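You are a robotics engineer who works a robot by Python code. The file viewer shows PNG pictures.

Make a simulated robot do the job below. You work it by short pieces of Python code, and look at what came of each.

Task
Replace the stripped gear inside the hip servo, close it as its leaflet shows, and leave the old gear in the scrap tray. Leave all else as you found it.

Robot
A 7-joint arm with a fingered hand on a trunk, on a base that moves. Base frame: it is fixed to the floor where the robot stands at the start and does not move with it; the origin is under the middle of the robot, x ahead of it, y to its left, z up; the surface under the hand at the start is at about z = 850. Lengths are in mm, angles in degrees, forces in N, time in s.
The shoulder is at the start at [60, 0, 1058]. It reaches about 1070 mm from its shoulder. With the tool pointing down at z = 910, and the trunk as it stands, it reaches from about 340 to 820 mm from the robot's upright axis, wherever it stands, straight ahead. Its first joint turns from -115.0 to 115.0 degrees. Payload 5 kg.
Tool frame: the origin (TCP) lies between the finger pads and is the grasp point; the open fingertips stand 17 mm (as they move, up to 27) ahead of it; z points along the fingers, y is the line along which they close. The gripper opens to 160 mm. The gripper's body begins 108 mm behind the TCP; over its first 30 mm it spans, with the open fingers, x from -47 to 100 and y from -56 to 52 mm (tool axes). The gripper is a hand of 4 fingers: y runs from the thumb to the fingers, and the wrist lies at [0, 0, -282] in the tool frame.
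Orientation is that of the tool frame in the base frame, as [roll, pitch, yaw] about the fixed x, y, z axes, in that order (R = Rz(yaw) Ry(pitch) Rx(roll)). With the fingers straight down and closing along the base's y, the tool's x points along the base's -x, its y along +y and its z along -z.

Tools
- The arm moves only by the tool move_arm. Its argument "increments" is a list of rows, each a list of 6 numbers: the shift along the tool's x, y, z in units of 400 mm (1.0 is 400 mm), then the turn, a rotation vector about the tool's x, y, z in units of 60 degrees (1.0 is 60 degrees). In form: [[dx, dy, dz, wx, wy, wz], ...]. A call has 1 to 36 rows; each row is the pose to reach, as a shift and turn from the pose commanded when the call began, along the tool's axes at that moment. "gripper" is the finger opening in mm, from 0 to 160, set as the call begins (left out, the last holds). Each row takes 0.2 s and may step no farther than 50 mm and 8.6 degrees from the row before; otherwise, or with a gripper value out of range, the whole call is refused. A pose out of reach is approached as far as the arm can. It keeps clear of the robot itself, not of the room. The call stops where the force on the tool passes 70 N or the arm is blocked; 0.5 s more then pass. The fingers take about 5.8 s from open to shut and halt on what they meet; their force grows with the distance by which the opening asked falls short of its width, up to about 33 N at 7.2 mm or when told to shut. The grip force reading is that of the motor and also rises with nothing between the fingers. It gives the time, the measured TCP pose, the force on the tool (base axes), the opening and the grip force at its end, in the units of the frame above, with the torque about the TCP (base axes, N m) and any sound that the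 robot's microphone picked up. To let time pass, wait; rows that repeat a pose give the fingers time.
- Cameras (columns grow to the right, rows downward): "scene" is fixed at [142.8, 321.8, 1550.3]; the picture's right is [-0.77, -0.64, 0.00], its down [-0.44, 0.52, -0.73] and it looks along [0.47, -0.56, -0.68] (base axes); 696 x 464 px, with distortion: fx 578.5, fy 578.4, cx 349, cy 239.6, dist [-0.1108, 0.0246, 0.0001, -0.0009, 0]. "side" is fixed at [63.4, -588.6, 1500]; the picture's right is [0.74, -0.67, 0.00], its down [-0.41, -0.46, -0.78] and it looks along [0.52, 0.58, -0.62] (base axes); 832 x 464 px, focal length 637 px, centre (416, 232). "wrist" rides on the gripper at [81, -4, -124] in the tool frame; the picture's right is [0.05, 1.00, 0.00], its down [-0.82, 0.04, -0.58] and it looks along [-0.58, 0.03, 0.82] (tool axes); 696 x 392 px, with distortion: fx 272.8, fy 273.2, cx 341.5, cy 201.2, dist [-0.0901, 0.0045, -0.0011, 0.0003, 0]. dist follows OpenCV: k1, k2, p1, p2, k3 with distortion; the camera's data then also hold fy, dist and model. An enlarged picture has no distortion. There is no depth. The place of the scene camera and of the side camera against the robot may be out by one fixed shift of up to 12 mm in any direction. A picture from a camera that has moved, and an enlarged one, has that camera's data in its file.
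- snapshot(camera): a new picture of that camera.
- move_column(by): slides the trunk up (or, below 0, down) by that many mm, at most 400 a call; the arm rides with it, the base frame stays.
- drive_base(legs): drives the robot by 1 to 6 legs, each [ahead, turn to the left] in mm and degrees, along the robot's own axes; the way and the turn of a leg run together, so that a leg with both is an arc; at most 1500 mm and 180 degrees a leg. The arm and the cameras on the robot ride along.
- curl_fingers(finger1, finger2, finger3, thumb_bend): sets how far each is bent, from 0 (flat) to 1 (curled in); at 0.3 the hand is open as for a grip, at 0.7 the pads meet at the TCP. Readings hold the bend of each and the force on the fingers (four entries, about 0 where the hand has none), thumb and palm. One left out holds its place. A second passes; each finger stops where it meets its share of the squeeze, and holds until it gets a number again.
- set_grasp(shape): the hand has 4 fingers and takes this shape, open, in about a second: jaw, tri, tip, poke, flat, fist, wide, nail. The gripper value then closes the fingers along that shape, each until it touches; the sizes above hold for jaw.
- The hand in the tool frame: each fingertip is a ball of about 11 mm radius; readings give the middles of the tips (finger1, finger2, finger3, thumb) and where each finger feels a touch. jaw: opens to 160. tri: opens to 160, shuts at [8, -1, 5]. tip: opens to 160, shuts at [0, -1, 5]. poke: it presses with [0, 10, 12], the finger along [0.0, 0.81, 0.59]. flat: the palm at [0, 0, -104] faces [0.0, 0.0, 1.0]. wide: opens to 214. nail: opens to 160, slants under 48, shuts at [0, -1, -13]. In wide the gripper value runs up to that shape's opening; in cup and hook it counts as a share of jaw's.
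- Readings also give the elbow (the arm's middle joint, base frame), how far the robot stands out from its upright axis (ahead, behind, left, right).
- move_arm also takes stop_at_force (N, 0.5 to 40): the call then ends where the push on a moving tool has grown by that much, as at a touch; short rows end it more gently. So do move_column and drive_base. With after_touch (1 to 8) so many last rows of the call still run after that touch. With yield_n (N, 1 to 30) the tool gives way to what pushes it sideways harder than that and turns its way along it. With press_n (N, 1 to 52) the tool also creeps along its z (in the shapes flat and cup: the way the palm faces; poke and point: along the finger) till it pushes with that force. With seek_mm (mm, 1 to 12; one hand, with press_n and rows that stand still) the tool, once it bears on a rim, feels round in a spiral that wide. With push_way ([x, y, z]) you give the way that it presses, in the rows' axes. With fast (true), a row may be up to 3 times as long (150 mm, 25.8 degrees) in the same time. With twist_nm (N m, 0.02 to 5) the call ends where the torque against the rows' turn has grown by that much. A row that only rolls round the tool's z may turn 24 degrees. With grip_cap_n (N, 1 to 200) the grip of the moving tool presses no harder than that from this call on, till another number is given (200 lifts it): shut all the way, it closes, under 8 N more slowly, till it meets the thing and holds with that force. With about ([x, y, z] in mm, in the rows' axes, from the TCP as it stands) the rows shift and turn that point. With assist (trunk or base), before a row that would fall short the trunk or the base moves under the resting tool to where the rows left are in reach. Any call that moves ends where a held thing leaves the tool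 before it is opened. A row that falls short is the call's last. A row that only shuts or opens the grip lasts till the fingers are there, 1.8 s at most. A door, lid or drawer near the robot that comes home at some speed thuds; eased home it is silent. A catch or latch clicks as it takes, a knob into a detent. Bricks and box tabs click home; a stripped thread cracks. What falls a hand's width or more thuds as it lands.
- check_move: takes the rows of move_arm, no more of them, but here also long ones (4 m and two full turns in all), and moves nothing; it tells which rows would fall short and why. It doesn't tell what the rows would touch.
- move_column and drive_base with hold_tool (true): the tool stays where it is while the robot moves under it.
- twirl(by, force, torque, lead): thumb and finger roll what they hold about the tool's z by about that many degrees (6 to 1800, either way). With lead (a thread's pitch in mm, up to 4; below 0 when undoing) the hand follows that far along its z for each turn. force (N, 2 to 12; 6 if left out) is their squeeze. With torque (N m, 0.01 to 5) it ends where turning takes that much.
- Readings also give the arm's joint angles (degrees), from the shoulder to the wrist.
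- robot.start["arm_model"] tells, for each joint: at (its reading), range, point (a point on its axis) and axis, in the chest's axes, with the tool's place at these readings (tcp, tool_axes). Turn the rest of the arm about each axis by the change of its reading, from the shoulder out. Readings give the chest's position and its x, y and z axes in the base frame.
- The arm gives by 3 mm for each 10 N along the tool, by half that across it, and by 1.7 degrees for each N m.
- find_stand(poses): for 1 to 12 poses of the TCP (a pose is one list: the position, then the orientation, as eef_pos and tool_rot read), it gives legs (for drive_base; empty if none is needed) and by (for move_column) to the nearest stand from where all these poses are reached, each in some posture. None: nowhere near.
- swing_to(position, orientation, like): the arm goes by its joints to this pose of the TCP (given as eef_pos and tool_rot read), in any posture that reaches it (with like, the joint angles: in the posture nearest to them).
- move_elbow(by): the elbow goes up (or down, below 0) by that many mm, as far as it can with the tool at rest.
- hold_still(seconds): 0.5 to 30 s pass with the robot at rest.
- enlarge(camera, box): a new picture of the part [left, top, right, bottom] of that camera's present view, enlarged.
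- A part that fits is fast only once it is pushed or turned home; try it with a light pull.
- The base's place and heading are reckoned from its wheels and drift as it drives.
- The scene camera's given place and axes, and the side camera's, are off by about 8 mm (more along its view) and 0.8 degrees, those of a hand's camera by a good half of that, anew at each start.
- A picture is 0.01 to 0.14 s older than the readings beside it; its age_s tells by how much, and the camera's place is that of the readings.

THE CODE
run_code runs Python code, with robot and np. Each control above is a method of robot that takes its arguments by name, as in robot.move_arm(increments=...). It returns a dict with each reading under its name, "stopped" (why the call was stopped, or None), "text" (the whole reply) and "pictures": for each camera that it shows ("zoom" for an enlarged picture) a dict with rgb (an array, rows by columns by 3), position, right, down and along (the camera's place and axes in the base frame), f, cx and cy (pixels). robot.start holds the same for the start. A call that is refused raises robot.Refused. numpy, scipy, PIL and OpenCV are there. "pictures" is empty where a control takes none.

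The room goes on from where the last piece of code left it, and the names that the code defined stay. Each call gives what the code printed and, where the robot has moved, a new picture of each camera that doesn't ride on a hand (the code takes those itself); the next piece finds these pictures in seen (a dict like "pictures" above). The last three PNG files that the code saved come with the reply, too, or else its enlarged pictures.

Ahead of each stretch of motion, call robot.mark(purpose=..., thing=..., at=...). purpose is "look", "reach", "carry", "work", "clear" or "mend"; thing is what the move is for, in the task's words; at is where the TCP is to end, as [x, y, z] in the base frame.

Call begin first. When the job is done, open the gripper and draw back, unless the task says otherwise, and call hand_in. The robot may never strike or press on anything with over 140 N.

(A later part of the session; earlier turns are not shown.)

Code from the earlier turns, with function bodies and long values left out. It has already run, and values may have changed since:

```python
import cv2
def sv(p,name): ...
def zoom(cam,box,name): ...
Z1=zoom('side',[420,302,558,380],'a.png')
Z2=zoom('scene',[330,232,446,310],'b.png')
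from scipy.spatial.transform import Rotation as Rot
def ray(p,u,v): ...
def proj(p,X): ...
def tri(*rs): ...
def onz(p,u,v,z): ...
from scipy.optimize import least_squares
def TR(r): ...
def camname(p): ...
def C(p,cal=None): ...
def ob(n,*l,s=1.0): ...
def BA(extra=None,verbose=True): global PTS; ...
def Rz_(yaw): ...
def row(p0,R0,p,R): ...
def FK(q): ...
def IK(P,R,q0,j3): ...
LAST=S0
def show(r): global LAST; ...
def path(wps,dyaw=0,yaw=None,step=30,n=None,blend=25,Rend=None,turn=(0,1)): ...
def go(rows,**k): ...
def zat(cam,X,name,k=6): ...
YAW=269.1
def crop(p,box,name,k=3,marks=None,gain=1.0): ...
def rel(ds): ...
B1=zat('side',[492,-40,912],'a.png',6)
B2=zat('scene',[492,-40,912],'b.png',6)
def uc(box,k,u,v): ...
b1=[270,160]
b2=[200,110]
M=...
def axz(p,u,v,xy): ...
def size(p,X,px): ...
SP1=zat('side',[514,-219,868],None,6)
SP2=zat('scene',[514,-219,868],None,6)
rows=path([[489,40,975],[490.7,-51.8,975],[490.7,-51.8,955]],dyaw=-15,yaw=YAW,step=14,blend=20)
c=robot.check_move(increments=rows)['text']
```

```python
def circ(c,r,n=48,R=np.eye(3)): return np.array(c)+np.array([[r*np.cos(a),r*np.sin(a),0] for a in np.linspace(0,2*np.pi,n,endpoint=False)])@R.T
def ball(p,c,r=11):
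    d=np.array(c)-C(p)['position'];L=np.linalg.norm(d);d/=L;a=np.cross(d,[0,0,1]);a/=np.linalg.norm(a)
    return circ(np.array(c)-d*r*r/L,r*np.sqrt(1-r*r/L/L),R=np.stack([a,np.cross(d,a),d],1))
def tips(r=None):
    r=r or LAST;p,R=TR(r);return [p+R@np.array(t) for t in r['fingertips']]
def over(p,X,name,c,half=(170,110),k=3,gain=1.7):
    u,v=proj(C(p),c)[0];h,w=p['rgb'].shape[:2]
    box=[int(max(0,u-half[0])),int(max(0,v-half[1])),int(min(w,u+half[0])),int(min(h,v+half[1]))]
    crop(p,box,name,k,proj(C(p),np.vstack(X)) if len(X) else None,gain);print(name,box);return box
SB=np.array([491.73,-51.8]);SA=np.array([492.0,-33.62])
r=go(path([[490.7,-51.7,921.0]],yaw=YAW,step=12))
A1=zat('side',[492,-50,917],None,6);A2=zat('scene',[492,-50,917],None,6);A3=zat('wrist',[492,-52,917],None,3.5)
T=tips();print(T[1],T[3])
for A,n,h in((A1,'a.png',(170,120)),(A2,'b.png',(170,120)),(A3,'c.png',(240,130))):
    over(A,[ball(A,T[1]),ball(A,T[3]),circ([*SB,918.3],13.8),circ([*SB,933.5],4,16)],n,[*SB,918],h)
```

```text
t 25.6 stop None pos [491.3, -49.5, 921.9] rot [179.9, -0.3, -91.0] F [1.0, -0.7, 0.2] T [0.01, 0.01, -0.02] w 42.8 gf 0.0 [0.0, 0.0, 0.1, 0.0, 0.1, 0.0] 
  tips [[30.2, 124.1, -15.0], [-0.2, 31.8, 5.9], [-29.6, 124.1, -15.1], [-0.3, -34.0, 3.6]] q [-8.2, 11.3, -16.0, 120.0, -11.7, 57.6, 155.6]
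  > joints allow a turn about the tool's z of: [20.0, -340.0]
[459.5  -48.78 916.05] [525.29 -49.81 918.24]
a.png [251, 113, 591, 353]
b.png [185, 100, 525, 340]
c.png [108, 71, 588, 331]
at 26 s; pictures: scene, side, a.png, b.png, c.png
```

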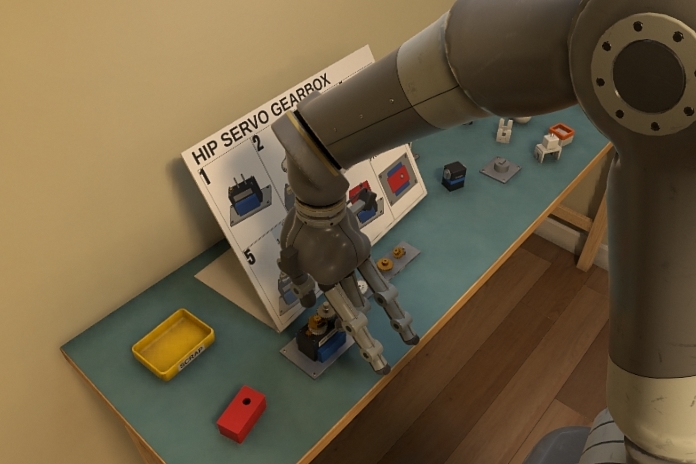

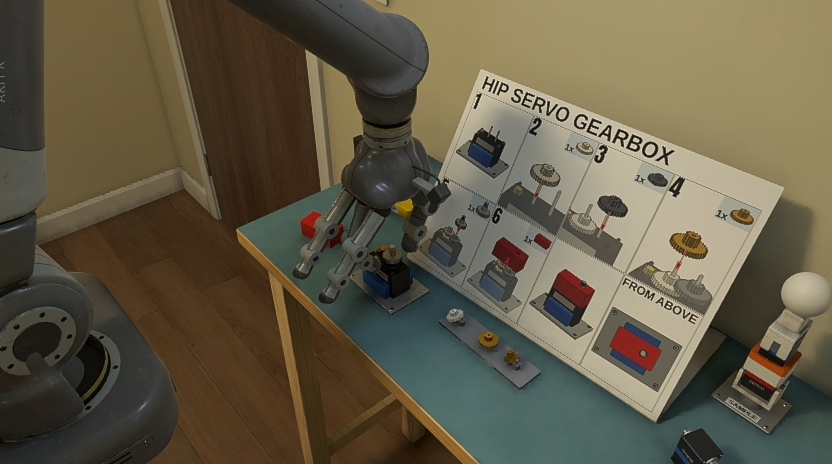

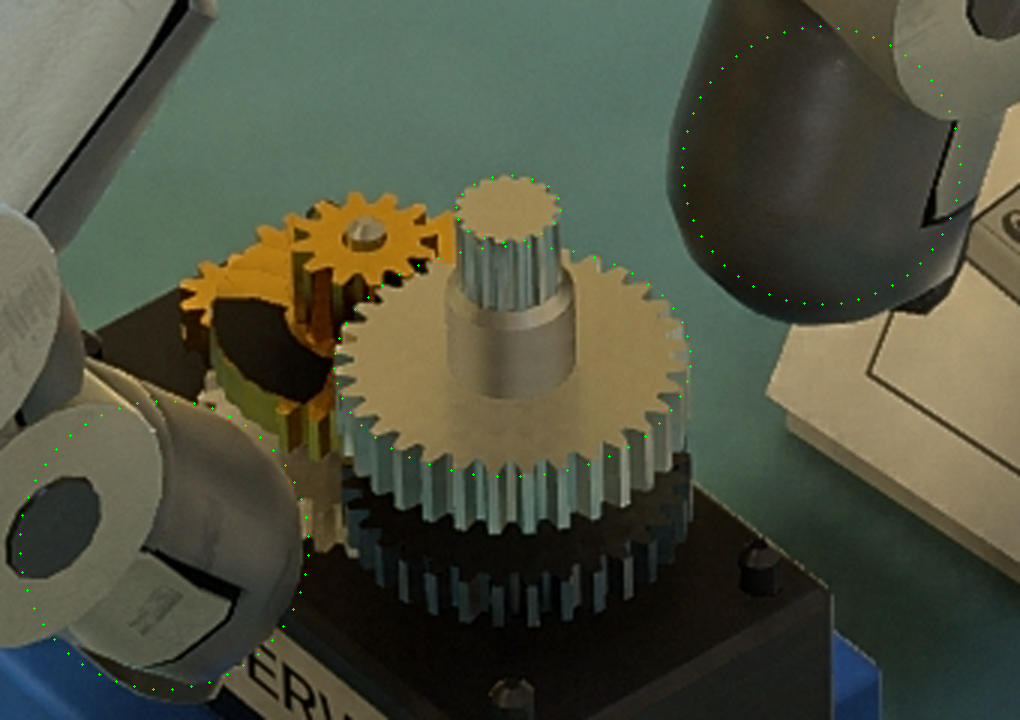

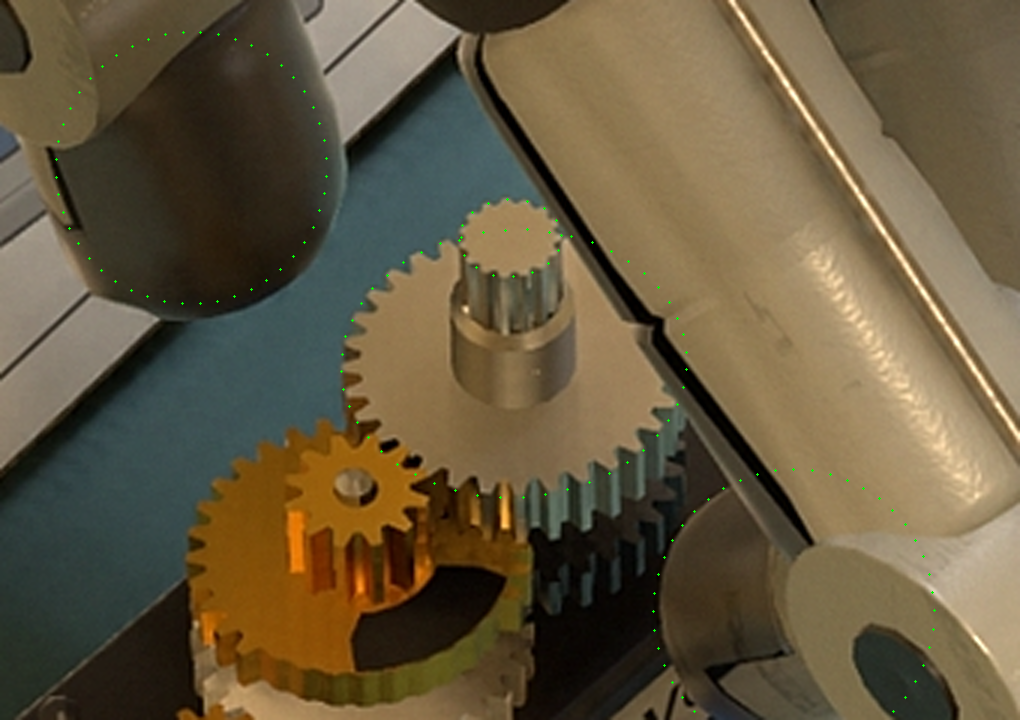

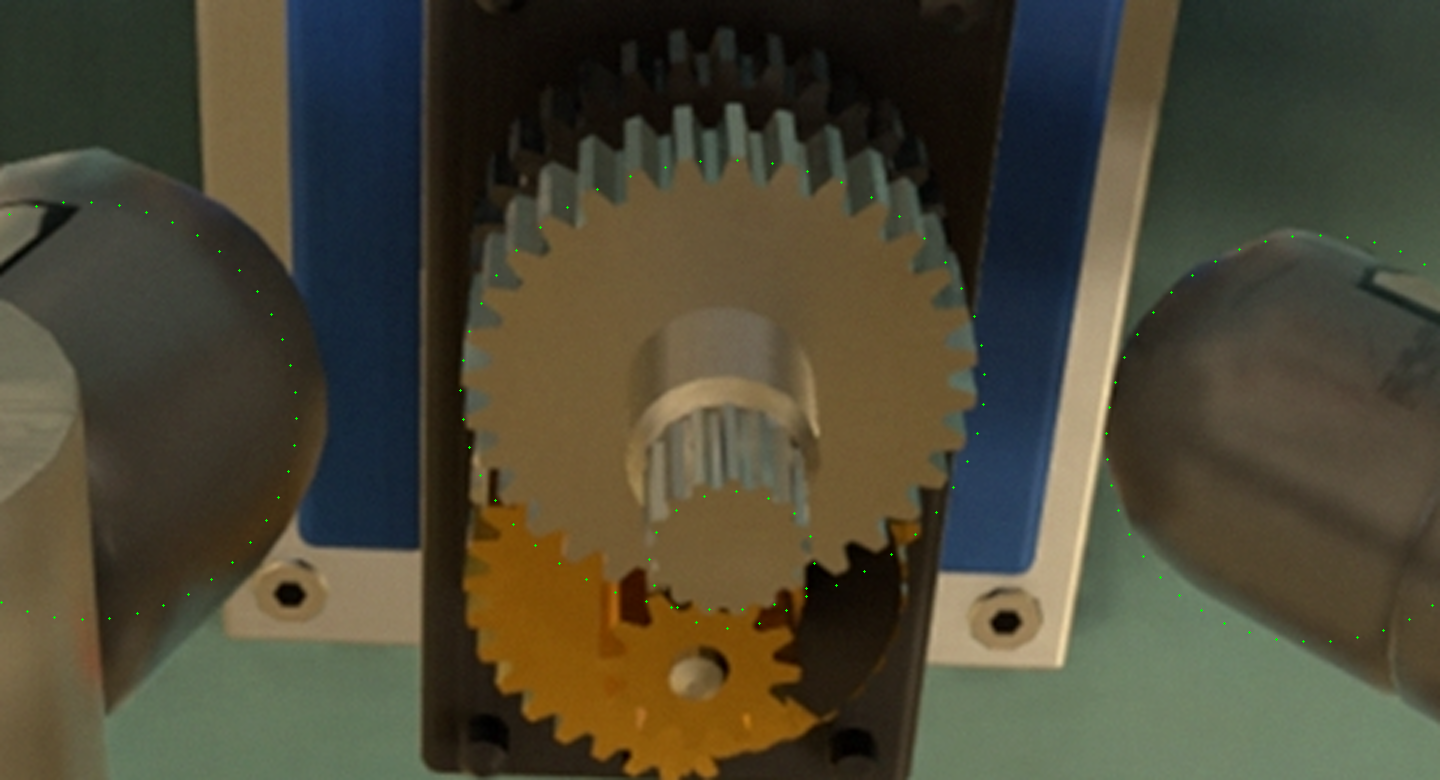

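```python
r=go(rel([[0.2,-2.4,-1.3]]))
if np.linalg.norm(np.array(r['eef_pos'])-[491.5,-51.9,920.6])<0.9:
    r=go([[0]*6]*2,gripper=18,grip_cap_n=8)
def look(c,X=[],k=3.5,balls=True):
    global A1,A2,A3,BX
    A1=zat('side',c,None,6);A2=zat('scene',c,None,6);A3=zat('wrist',c,None,k)
    T=tips();print('tips',T[1],T[3]);BX=[]
    for A,n,h in((A1,'a.png',(170,120)),(A2,'b.png',(170,120)),(A3,'c.png',(220,140))):
        BX.append(over(A,([ball(A,T[1],10.5),ball(A,T[3],12.3)] if balls else [])+X,n,c,h))
look([*SB,918],[circ([*SB,918.3],13.8),circ([*SB,933.5],4,16)])
```

```text
t 26.2 stop None pos [491.3, -52.3, 919.5] rot [179.9, -0.3, -91.0] F [-0.6, 0.2, -0.5] T [0.04, -0.03, 0.0] w 42.8 gf 0.1 [0.0, 0.0, 0.0, 0.0, 0.0, 0.1] 
  tips [[30.2, 124.1, -15.0], [-0.2, 31.8, 5.9], [-29.6, 124.1, -15.1], [-0.3, -34.0, 3.6]] q [-7.9, 11.5, -16.2, 120.0, -11.5, 57.4, 155.2]
  > joints allow a turn about the tool's z of: [20.0, -340.0]
tips [459.5  -51.58 913.65] [525.29 -52.61 915.84]
a.png [245, 113, 585, 353]
b.png [179, 110, 519, 350]
c.png [126, 55, 566, 335]
at 26 s; pictures: scene, side, a.png, b.png, c.png
```

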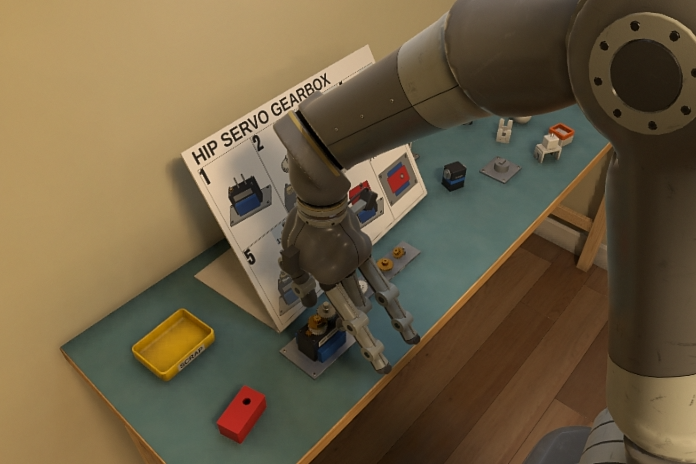

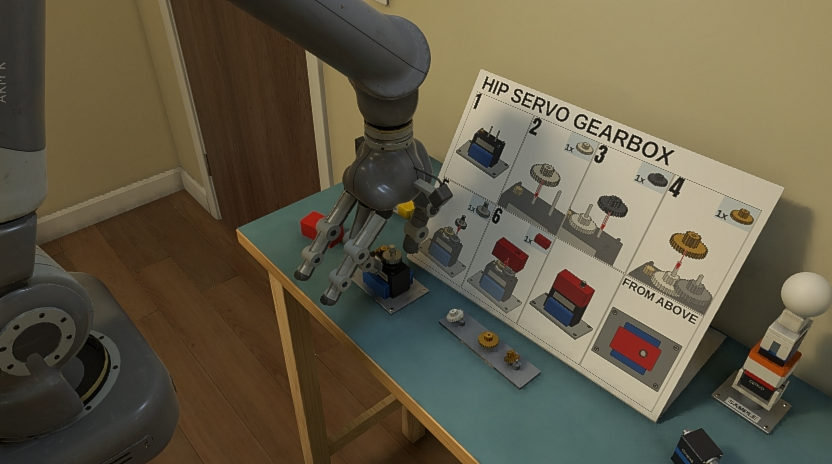

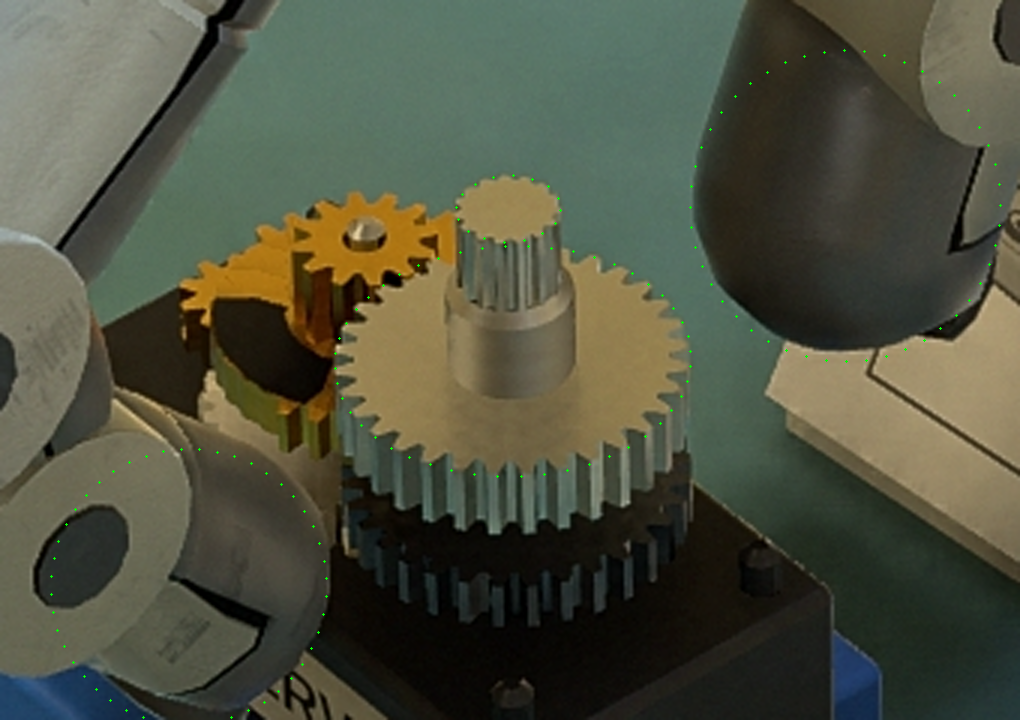

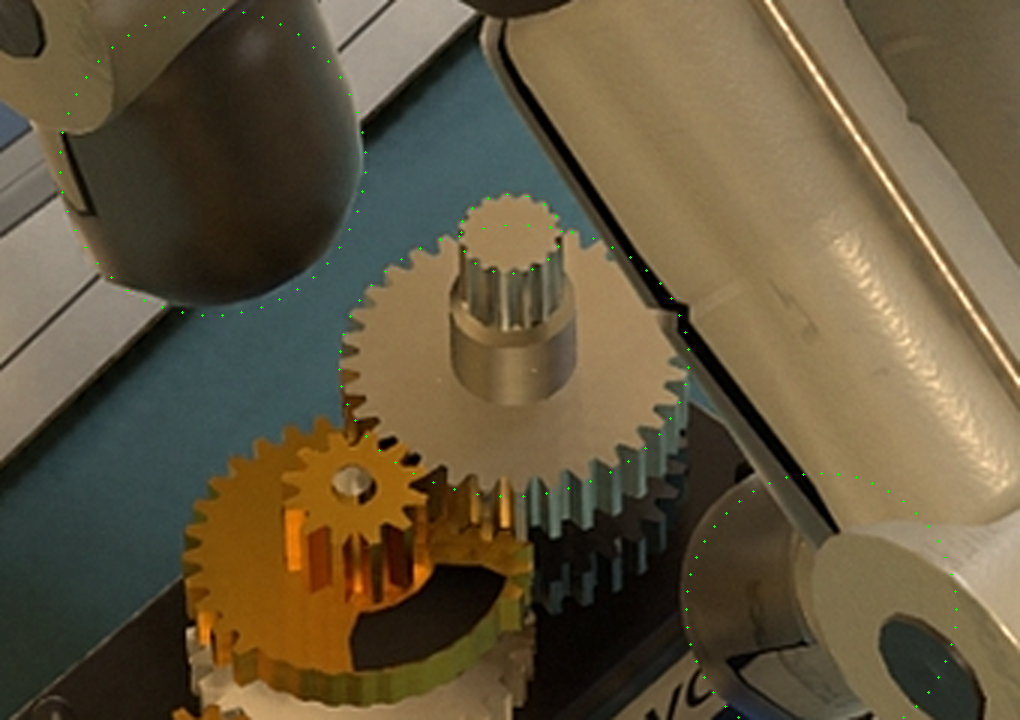

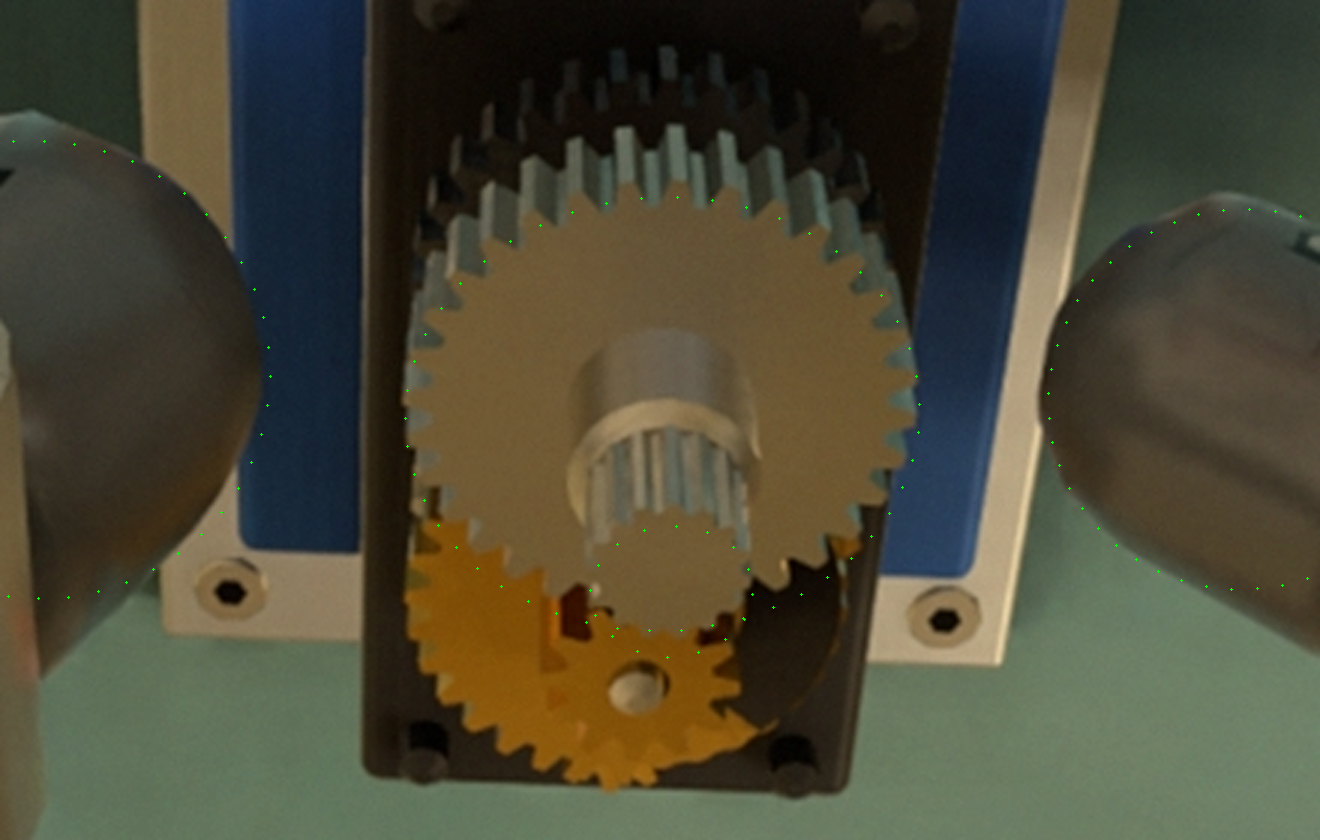

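```python
def dark(p,X,rad_mm=2.4):
    q=C(p);u,v=proj(q,X)[0];s=p['f']/np.dot(X-q['position'],q['along'])
    g=cv2.GaussianBlur(p['rgb'].astype(np.float32).mean(2),(0,0),1)
    dog=cv2.GaussianBlur(g,(0,0),2.0*s)-cv2.GaussianBlur(g,(0,0),.8*s)
    yy,xx=np.mgrid[:g.shape[0],:g.shape[1]]
    m=np.hypot(xx-u,yy-v)<rad_mm*s
    if not m.any(): return None
    i=np.argmax(np.where(m,dog,-1e9));v1,u1=np.unravel_index(i,g.shape)
    m=np.hypot(xx-u1,yy-v1)<2.3*s;ring=m&(np.hypot(xx-u1,yy-v1)>1.8*s)
    hi=np.percentile(g[ring],15);lo=g[v1,u1]
    if hi-lo<25: return None
    w=np.clip((hi+lo)/2+8-g,0,16)*m
    return (w*xx).sum()/w.sum(),(w*yy).sum()/w.sum()
def handfix():
    global DX,DW
    o=[]
    for n in('s1','s2','s3','s4'):
        z=zat('wrist',PTS[n],None,6);d=dark(z,PTS[n])
        if d: o.append((n,z,d))
    def res(x):
        r=[]
        for n,z,d in o: r+=list(proj(fixed(z,x[:3],x[3:]),PTS[n])[0]-d)
        return np.r_[r,x[:3]/.7,x[3:]/.12]
    s=least_squares(res,np.zeros(6),loss='soft_l1');DX,DW=s.x[:3],s.x[3:]
    print('fix',[a[0] for a in o],s.x,'res',s.fun[:-6].round(1),'true tcp',TR(LAST)[0]+DX)
    return TR(LAST)[0]+DX
def fixed(z,dx=None,dw=None):
    q=C(z)
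    if camname(z)!='wrist': return q
    dx=DX if dx is None else dx;dw=DW if dw is None else dw
    p=TR(LAST)[0];W=Rot.from_rotvec(np.radians(dw)).as_matrix()
    q['position']=p+dx+W@(q['position']-p)
    for k in('right','down','along'): q[k]=W@q[k]
    return q
handfix()
r=go([[0]*6]*2,gripper=18,grip_cap_n=8)
OUT0=(handfix(),LAST)
look([*SB,918],[circ([*SB,918.3],13.8),circ([*SB,933.5],4,16)],balls=False);OUTP=(A1,A2,A3)
```

```text
fix ['s1', 's2', 's3', 's4'] [-0.18  0.99  0.1  -0.03 -0.01  0.01] res [ 0.  -1.   0.4  1.  -0.6 -0.2  0.2  0.3] true tcp [491.12 -51.31 919.6 ]
t 27.9 stop None pos [491.1, -52.4, 919.6] rot [179.9, -0.3, -91.0] F [-0.9, -1.0, -1.0] T [-0.01, 0.04, 0.01] w 22.5 gf 7.9 [0.0, 6.9, 0.0, 0.0, 6.3, 0.0] 
  tips [[30.1, 109.3, -1.6], [0.4, 21.0, 7.0], [-30.2, 107.7, -1.0], [-0.4, -23.9, 3.7]] q [-7.9, 11.5, -16.2, 120.0, -11.5, 57.4, 155.2]
  > mean force: [-0.08, -0.14, 0.36]
  > touch: [-, [-1.0, 12.8, 5.6], -, [-0.5, -13.4, 3.7]]
  > joints allow a turn about the tool's z of: [20.0, -340.0]
fix ['s1', 's2', 's3'] [-0.05  0.68  0.01 -0.04 -0.   -0.01] res [ 0.1 -0.8  0.5  1.  -0.6 -0.1] true tcp [491.05 -51.72 919.61]
tips [470.08 -52.47 912.64] [515.   -52.44 915.86]
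a.png [245, 113, 585, 353]
b.png [179, 110, 519, 350]
c.png [126, 55, 566, 335]
at 28 s; pictures: scene, side, a.png, b.png, c.png
```

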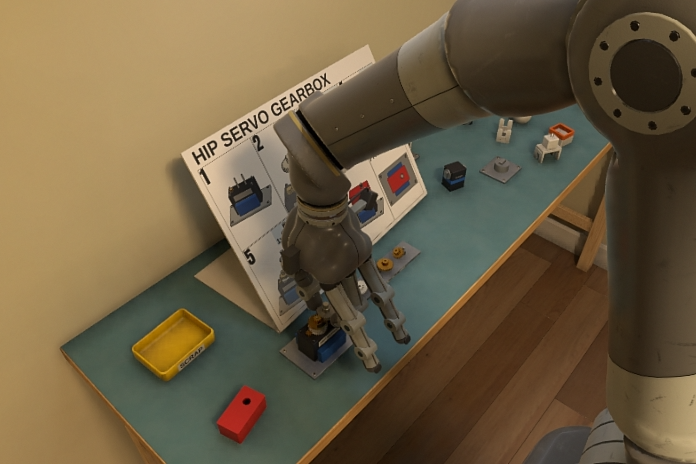

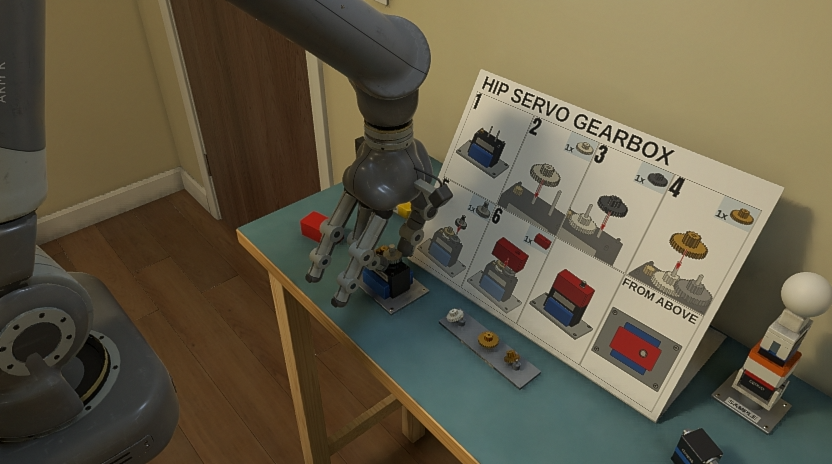

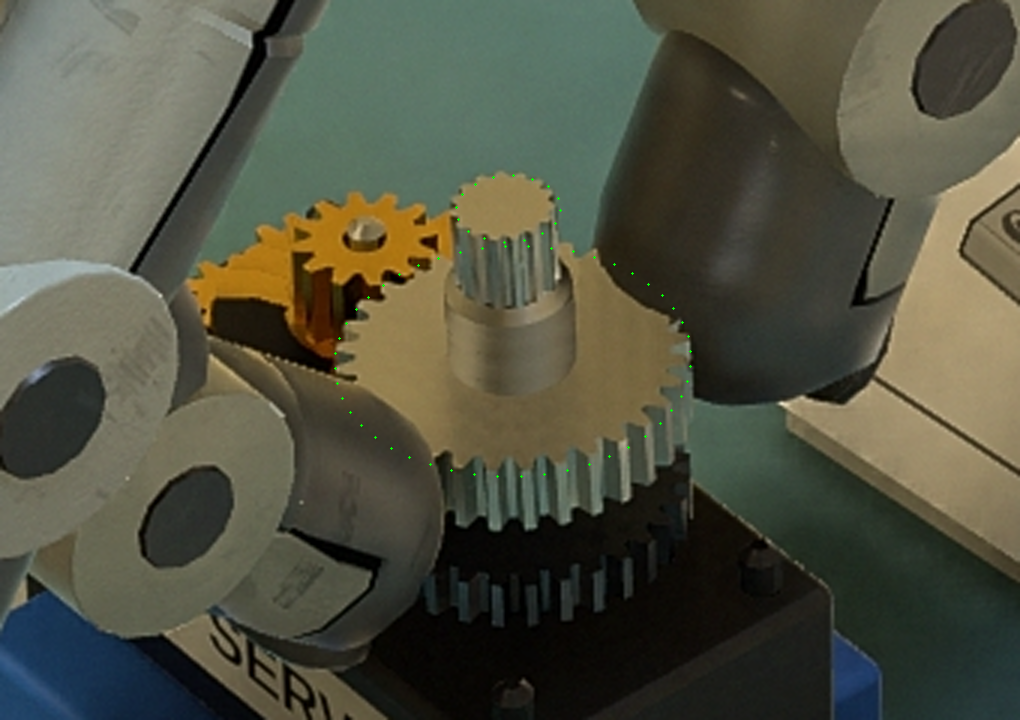

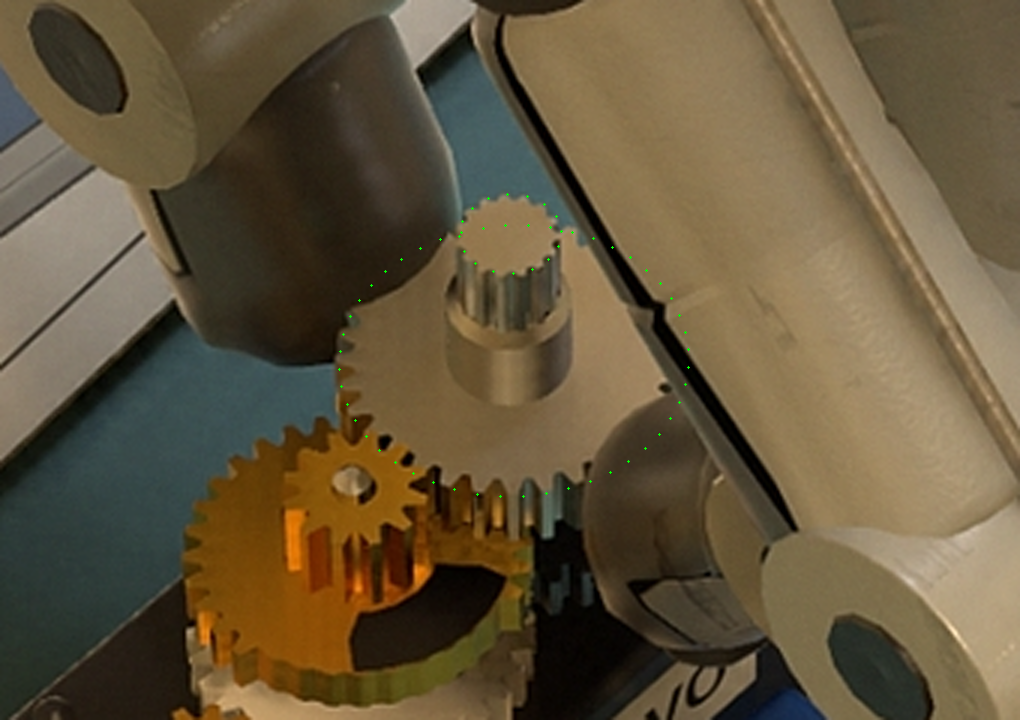

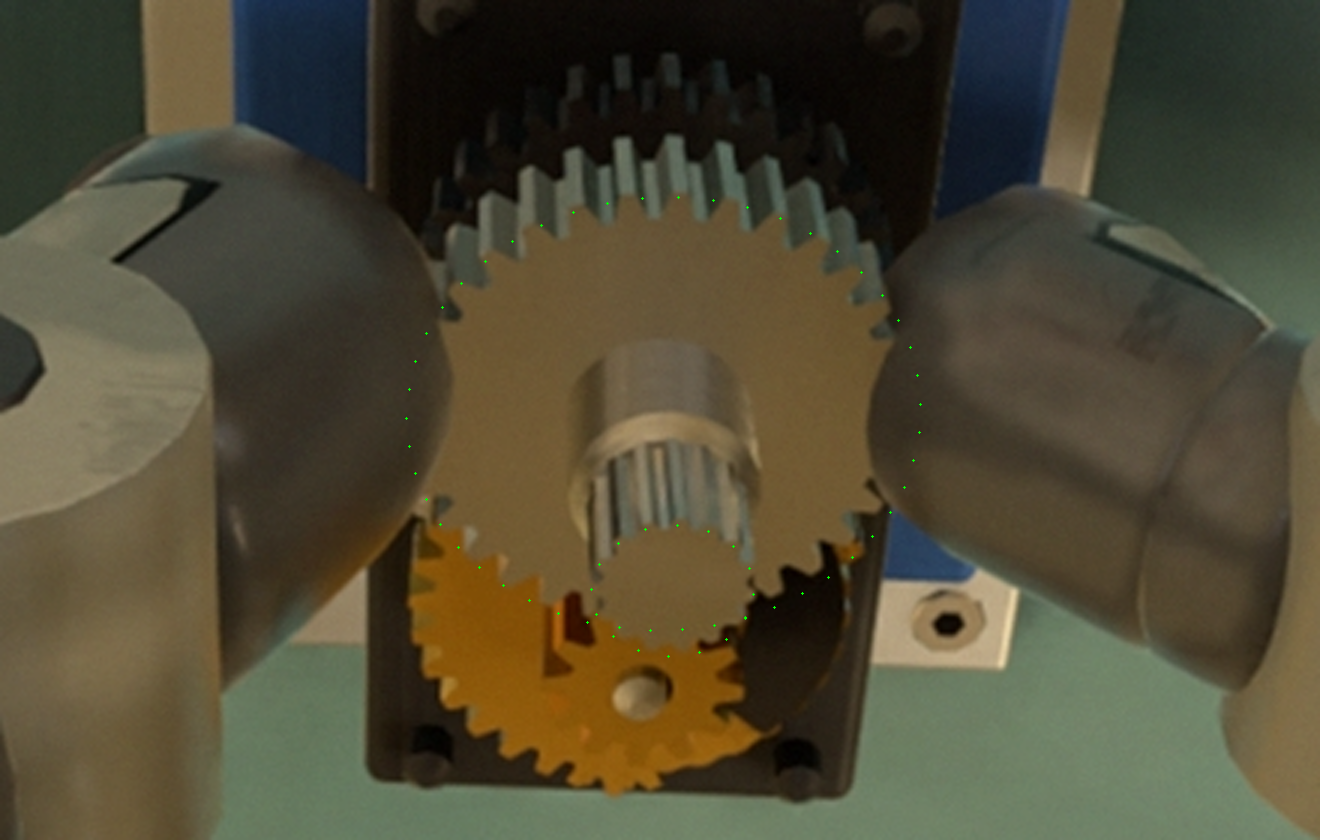

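```python
robot.mark(purpose='mend',thing='output gear',at=[491.3,-51.8,935])
r=go([[0]*6],gripper=32)
r=go(rel([[0,0,5],[0.2,0,11],[0.3,0,15.2]]))
t=handfix()
look([*SB,925],[circ([*SB,918.3],13.8),circ([*SB,933.5],4,16)])
```

```text
t 29.2 stop None pos [491.1, -52.3, 919.5] rot [179.9, -0.3, -91.0] F [-0.4, 1.5, 0.4] T [0.04, -0.02, 0.02] w 31.7 gf 0.0 [0.1, 0.0, 0.1, 0.1, 0.0, 0.0] 
  tips [[29.7, 114.9, -5.8], [0.8, 25.5, 5.3], [-29.8, 121.9, -11.6], [0.4, -28.0, 3.8]] q [-7.9, 11.5, -16.2, 120.0, -11.5, 57.4, 155.2]
  > mean force: [-0.22, 0.1, 0.25]
  > joints allow a turn about the tool's z of: [20.0, -340.0]
t 30.3 stop None pos [493.2, -54.0, 934.9] rot [179.9, -0.3, -91.0] F [-0.2, 0.5, -0.9] T [0.0, 0.0, 0.01] w 31.8 gf 0.0 [0.1, 0.0, 0.1, 0.0, 0.0, 0.0] 
  tips [[29.3, 124.4, -15.6], [0.8, 25.5, 5.3], [-29.9, 124.4, -15.7], [0.4, -28.0, 3.8]] q [-8.1, 10.2, -16.3, 119.0, -12.8, 60.0, 154.8]
  > joints allow a turn about the tool's z of: [20.0, -330.0]
fix ['s1', 's2', 's3'] [-1.4   1.15  0.31 -0.02  0.03  0.03] res [ 0.5 -0.7  0.5  1.3 -0.9 -0.1] true tcp [491.8  -52.85 935.21]
tips [467.68 -54.38 929.65] [521.18 -54.91 931.05]
a.png [244, 111, 584, 351]
b.png [179, 108, 519, 348]
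c.png [127, 56, 567, 336]
at 30 s; pictures: scene, side, a.png, b.png, c.png
```

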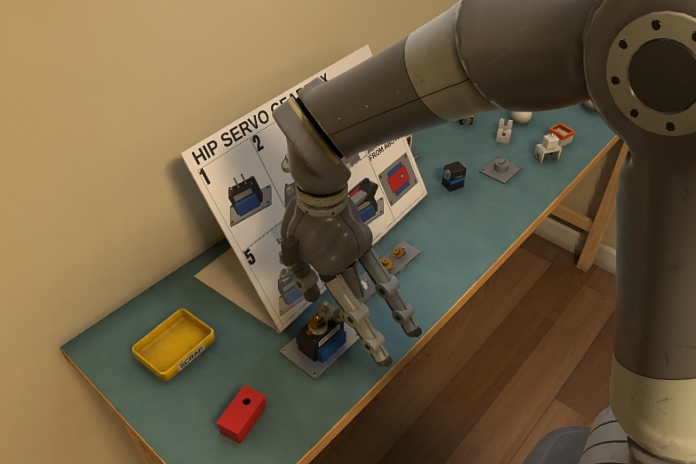

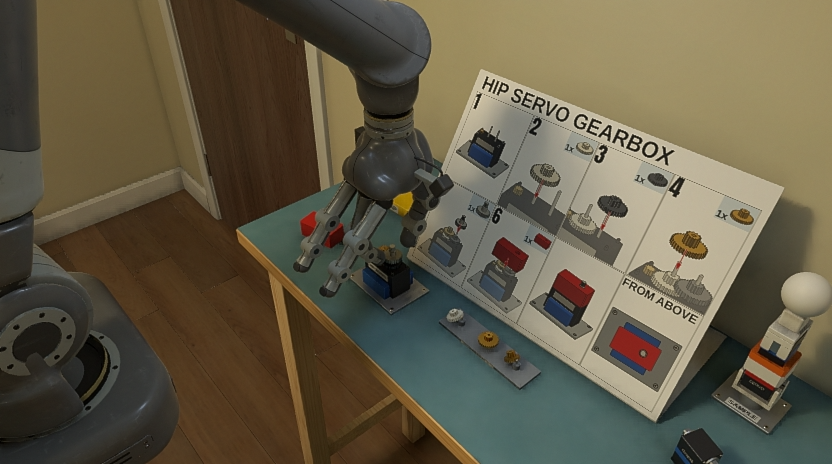

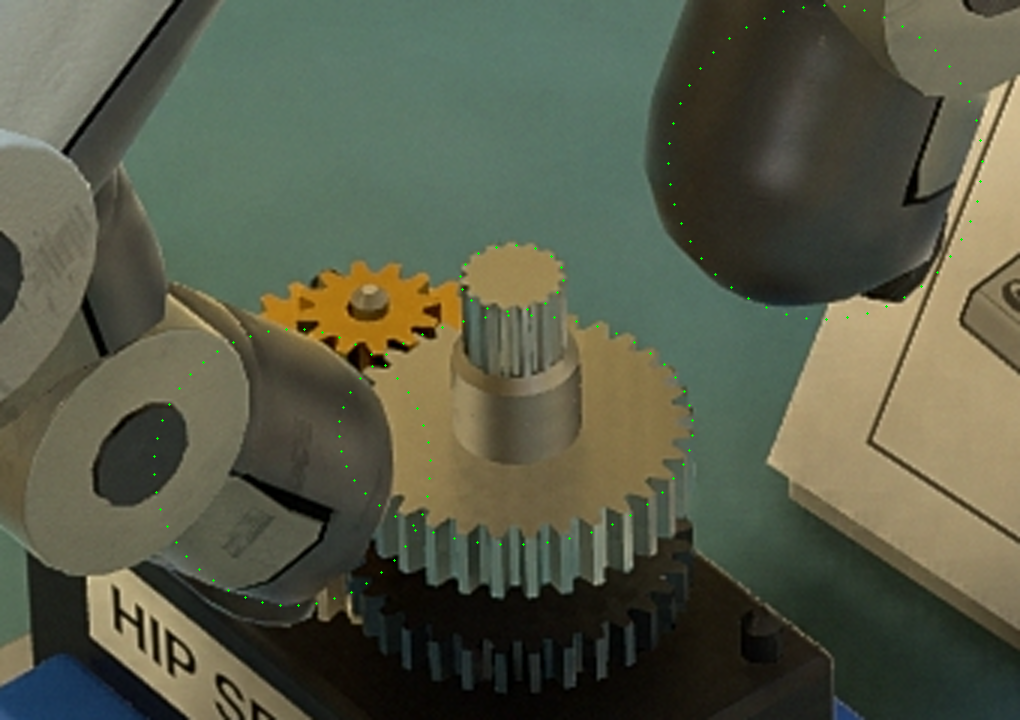

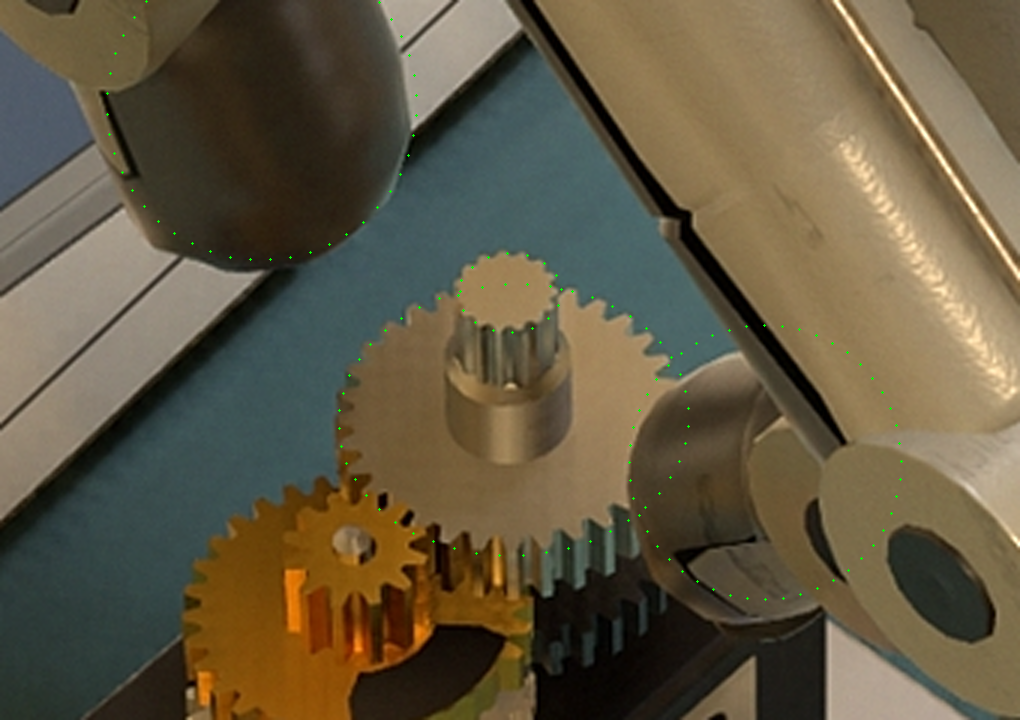

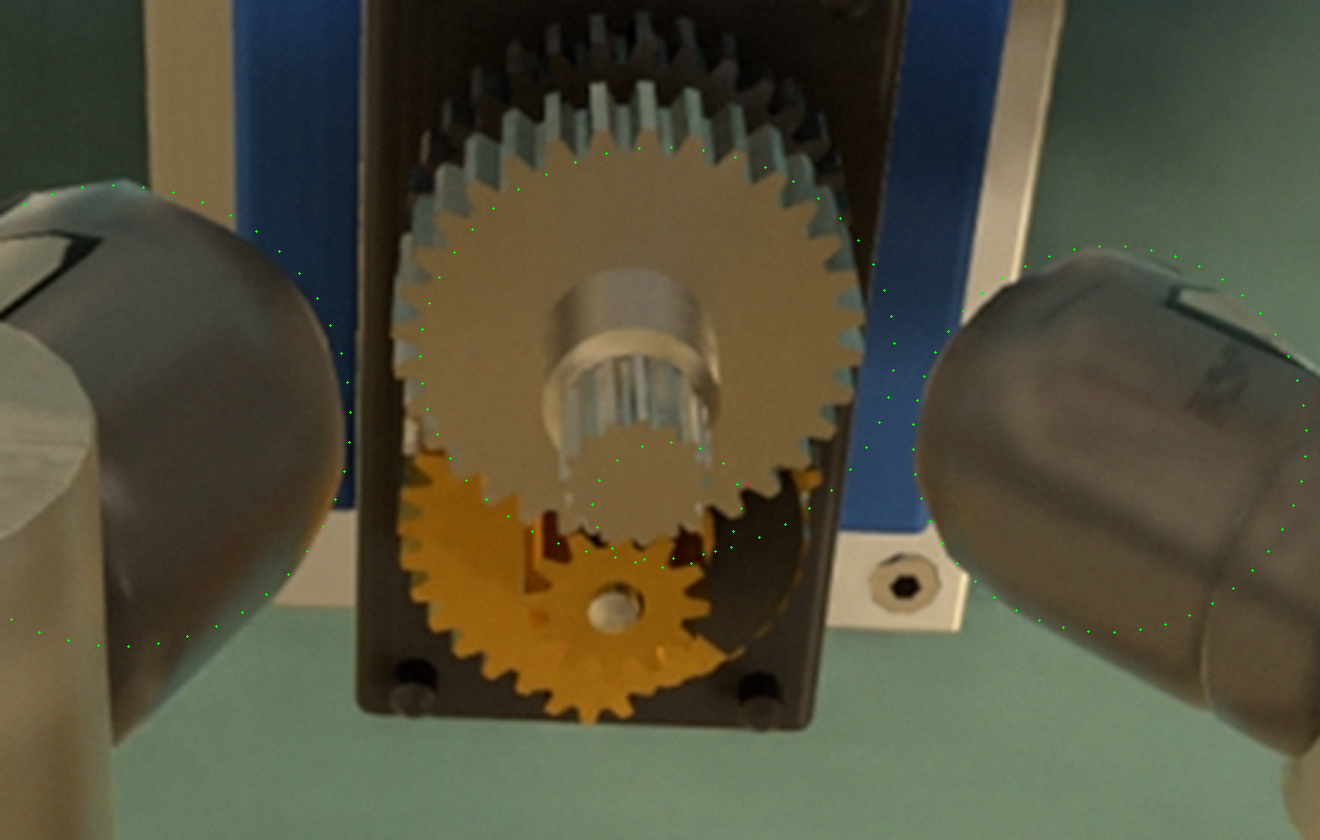

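```python
def RT(yaw,tilt): return Rz_(yaw)@Rot.from_euler('x',-tilt,degrees=True).as_matrix()
print(RT(YAW,5.5))
def tgt(X,true=None):
    return np.array(X,float)+(TR(LAST)[0]-true if true is not None else 0)
def projf(p,X): return proj(fixed(p),X)
def over(p,X,name,c,half=(170,110),k=3,gain=1.7):
    u,v=projf(p,c)[0];h,w=p['rgb'].shape[:2]
    box=[int(max(0,u-half[0])),int(max(0,v-half[1])),int(min(w,u+half[0])),int(min(h,v+half[1]))]
    crop(p,box,name,k,projf(p,np.vstack(X)) if len(X) else None,gain);return box
def tips(r=None):
    r=r or LAST;p,R=TR(r);return [p+DX+R@np.array(t) for t in r['fingertips']]
assert RT(YAW,5.5)[2,1]>0
robot.mark(purpose='reach',thing='output gear',at=[491.8,-51.8,936])
r=go(path([tgt([491.7,-51.75,935.9],t)],Rend=RT(YAW,5.5),n=2),gripper=20)
t=handfix()
look([*SB,925],[circ([*SB,918.3],13.8),circ([*SB,933.5],4,16)])
```

```text
[[-0.02 -1.   -0.1 ]
 [-1.    0.02  0.  ]
 [ 0.    0.1  -1.  ]]
t 31.1 stop None pos [491.9, -53.0, 936.3] rot [174.7, 0.1, -90.9] F [-0.6, -0.4, 0.1] T [0.0, 0.0, 0.02] w 21.5 gf 0.1 [0.0, 0.1, 0.0, 0.1, 0.0, 0.0] 
  tips [[30.2, 121.5, -12.4], [0.1, 18.1, 5.1], [-30.1, 123.5, -14.1], [-0.2, -23.3, 2.6]] q [-7.7, 13.7, -16.2, 114.6, -14.6, 67.7, 151.8]
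  > joints allow a turn about the tool's z of: [20.0, -340.0]
fix ['s2', 's3'] [ 1.68 -0.09  0.48 -0.01 -0.01 -0.03] res [ 0.4  0.4 -0.6 -0.3] true tcp [493.58 -53.09 936.78]
tips [475.09 -52.9  933.38] [516.54 -53.25 932.04]
at 31 s; pictures: scene, side, a.png, b.png, c.png
```

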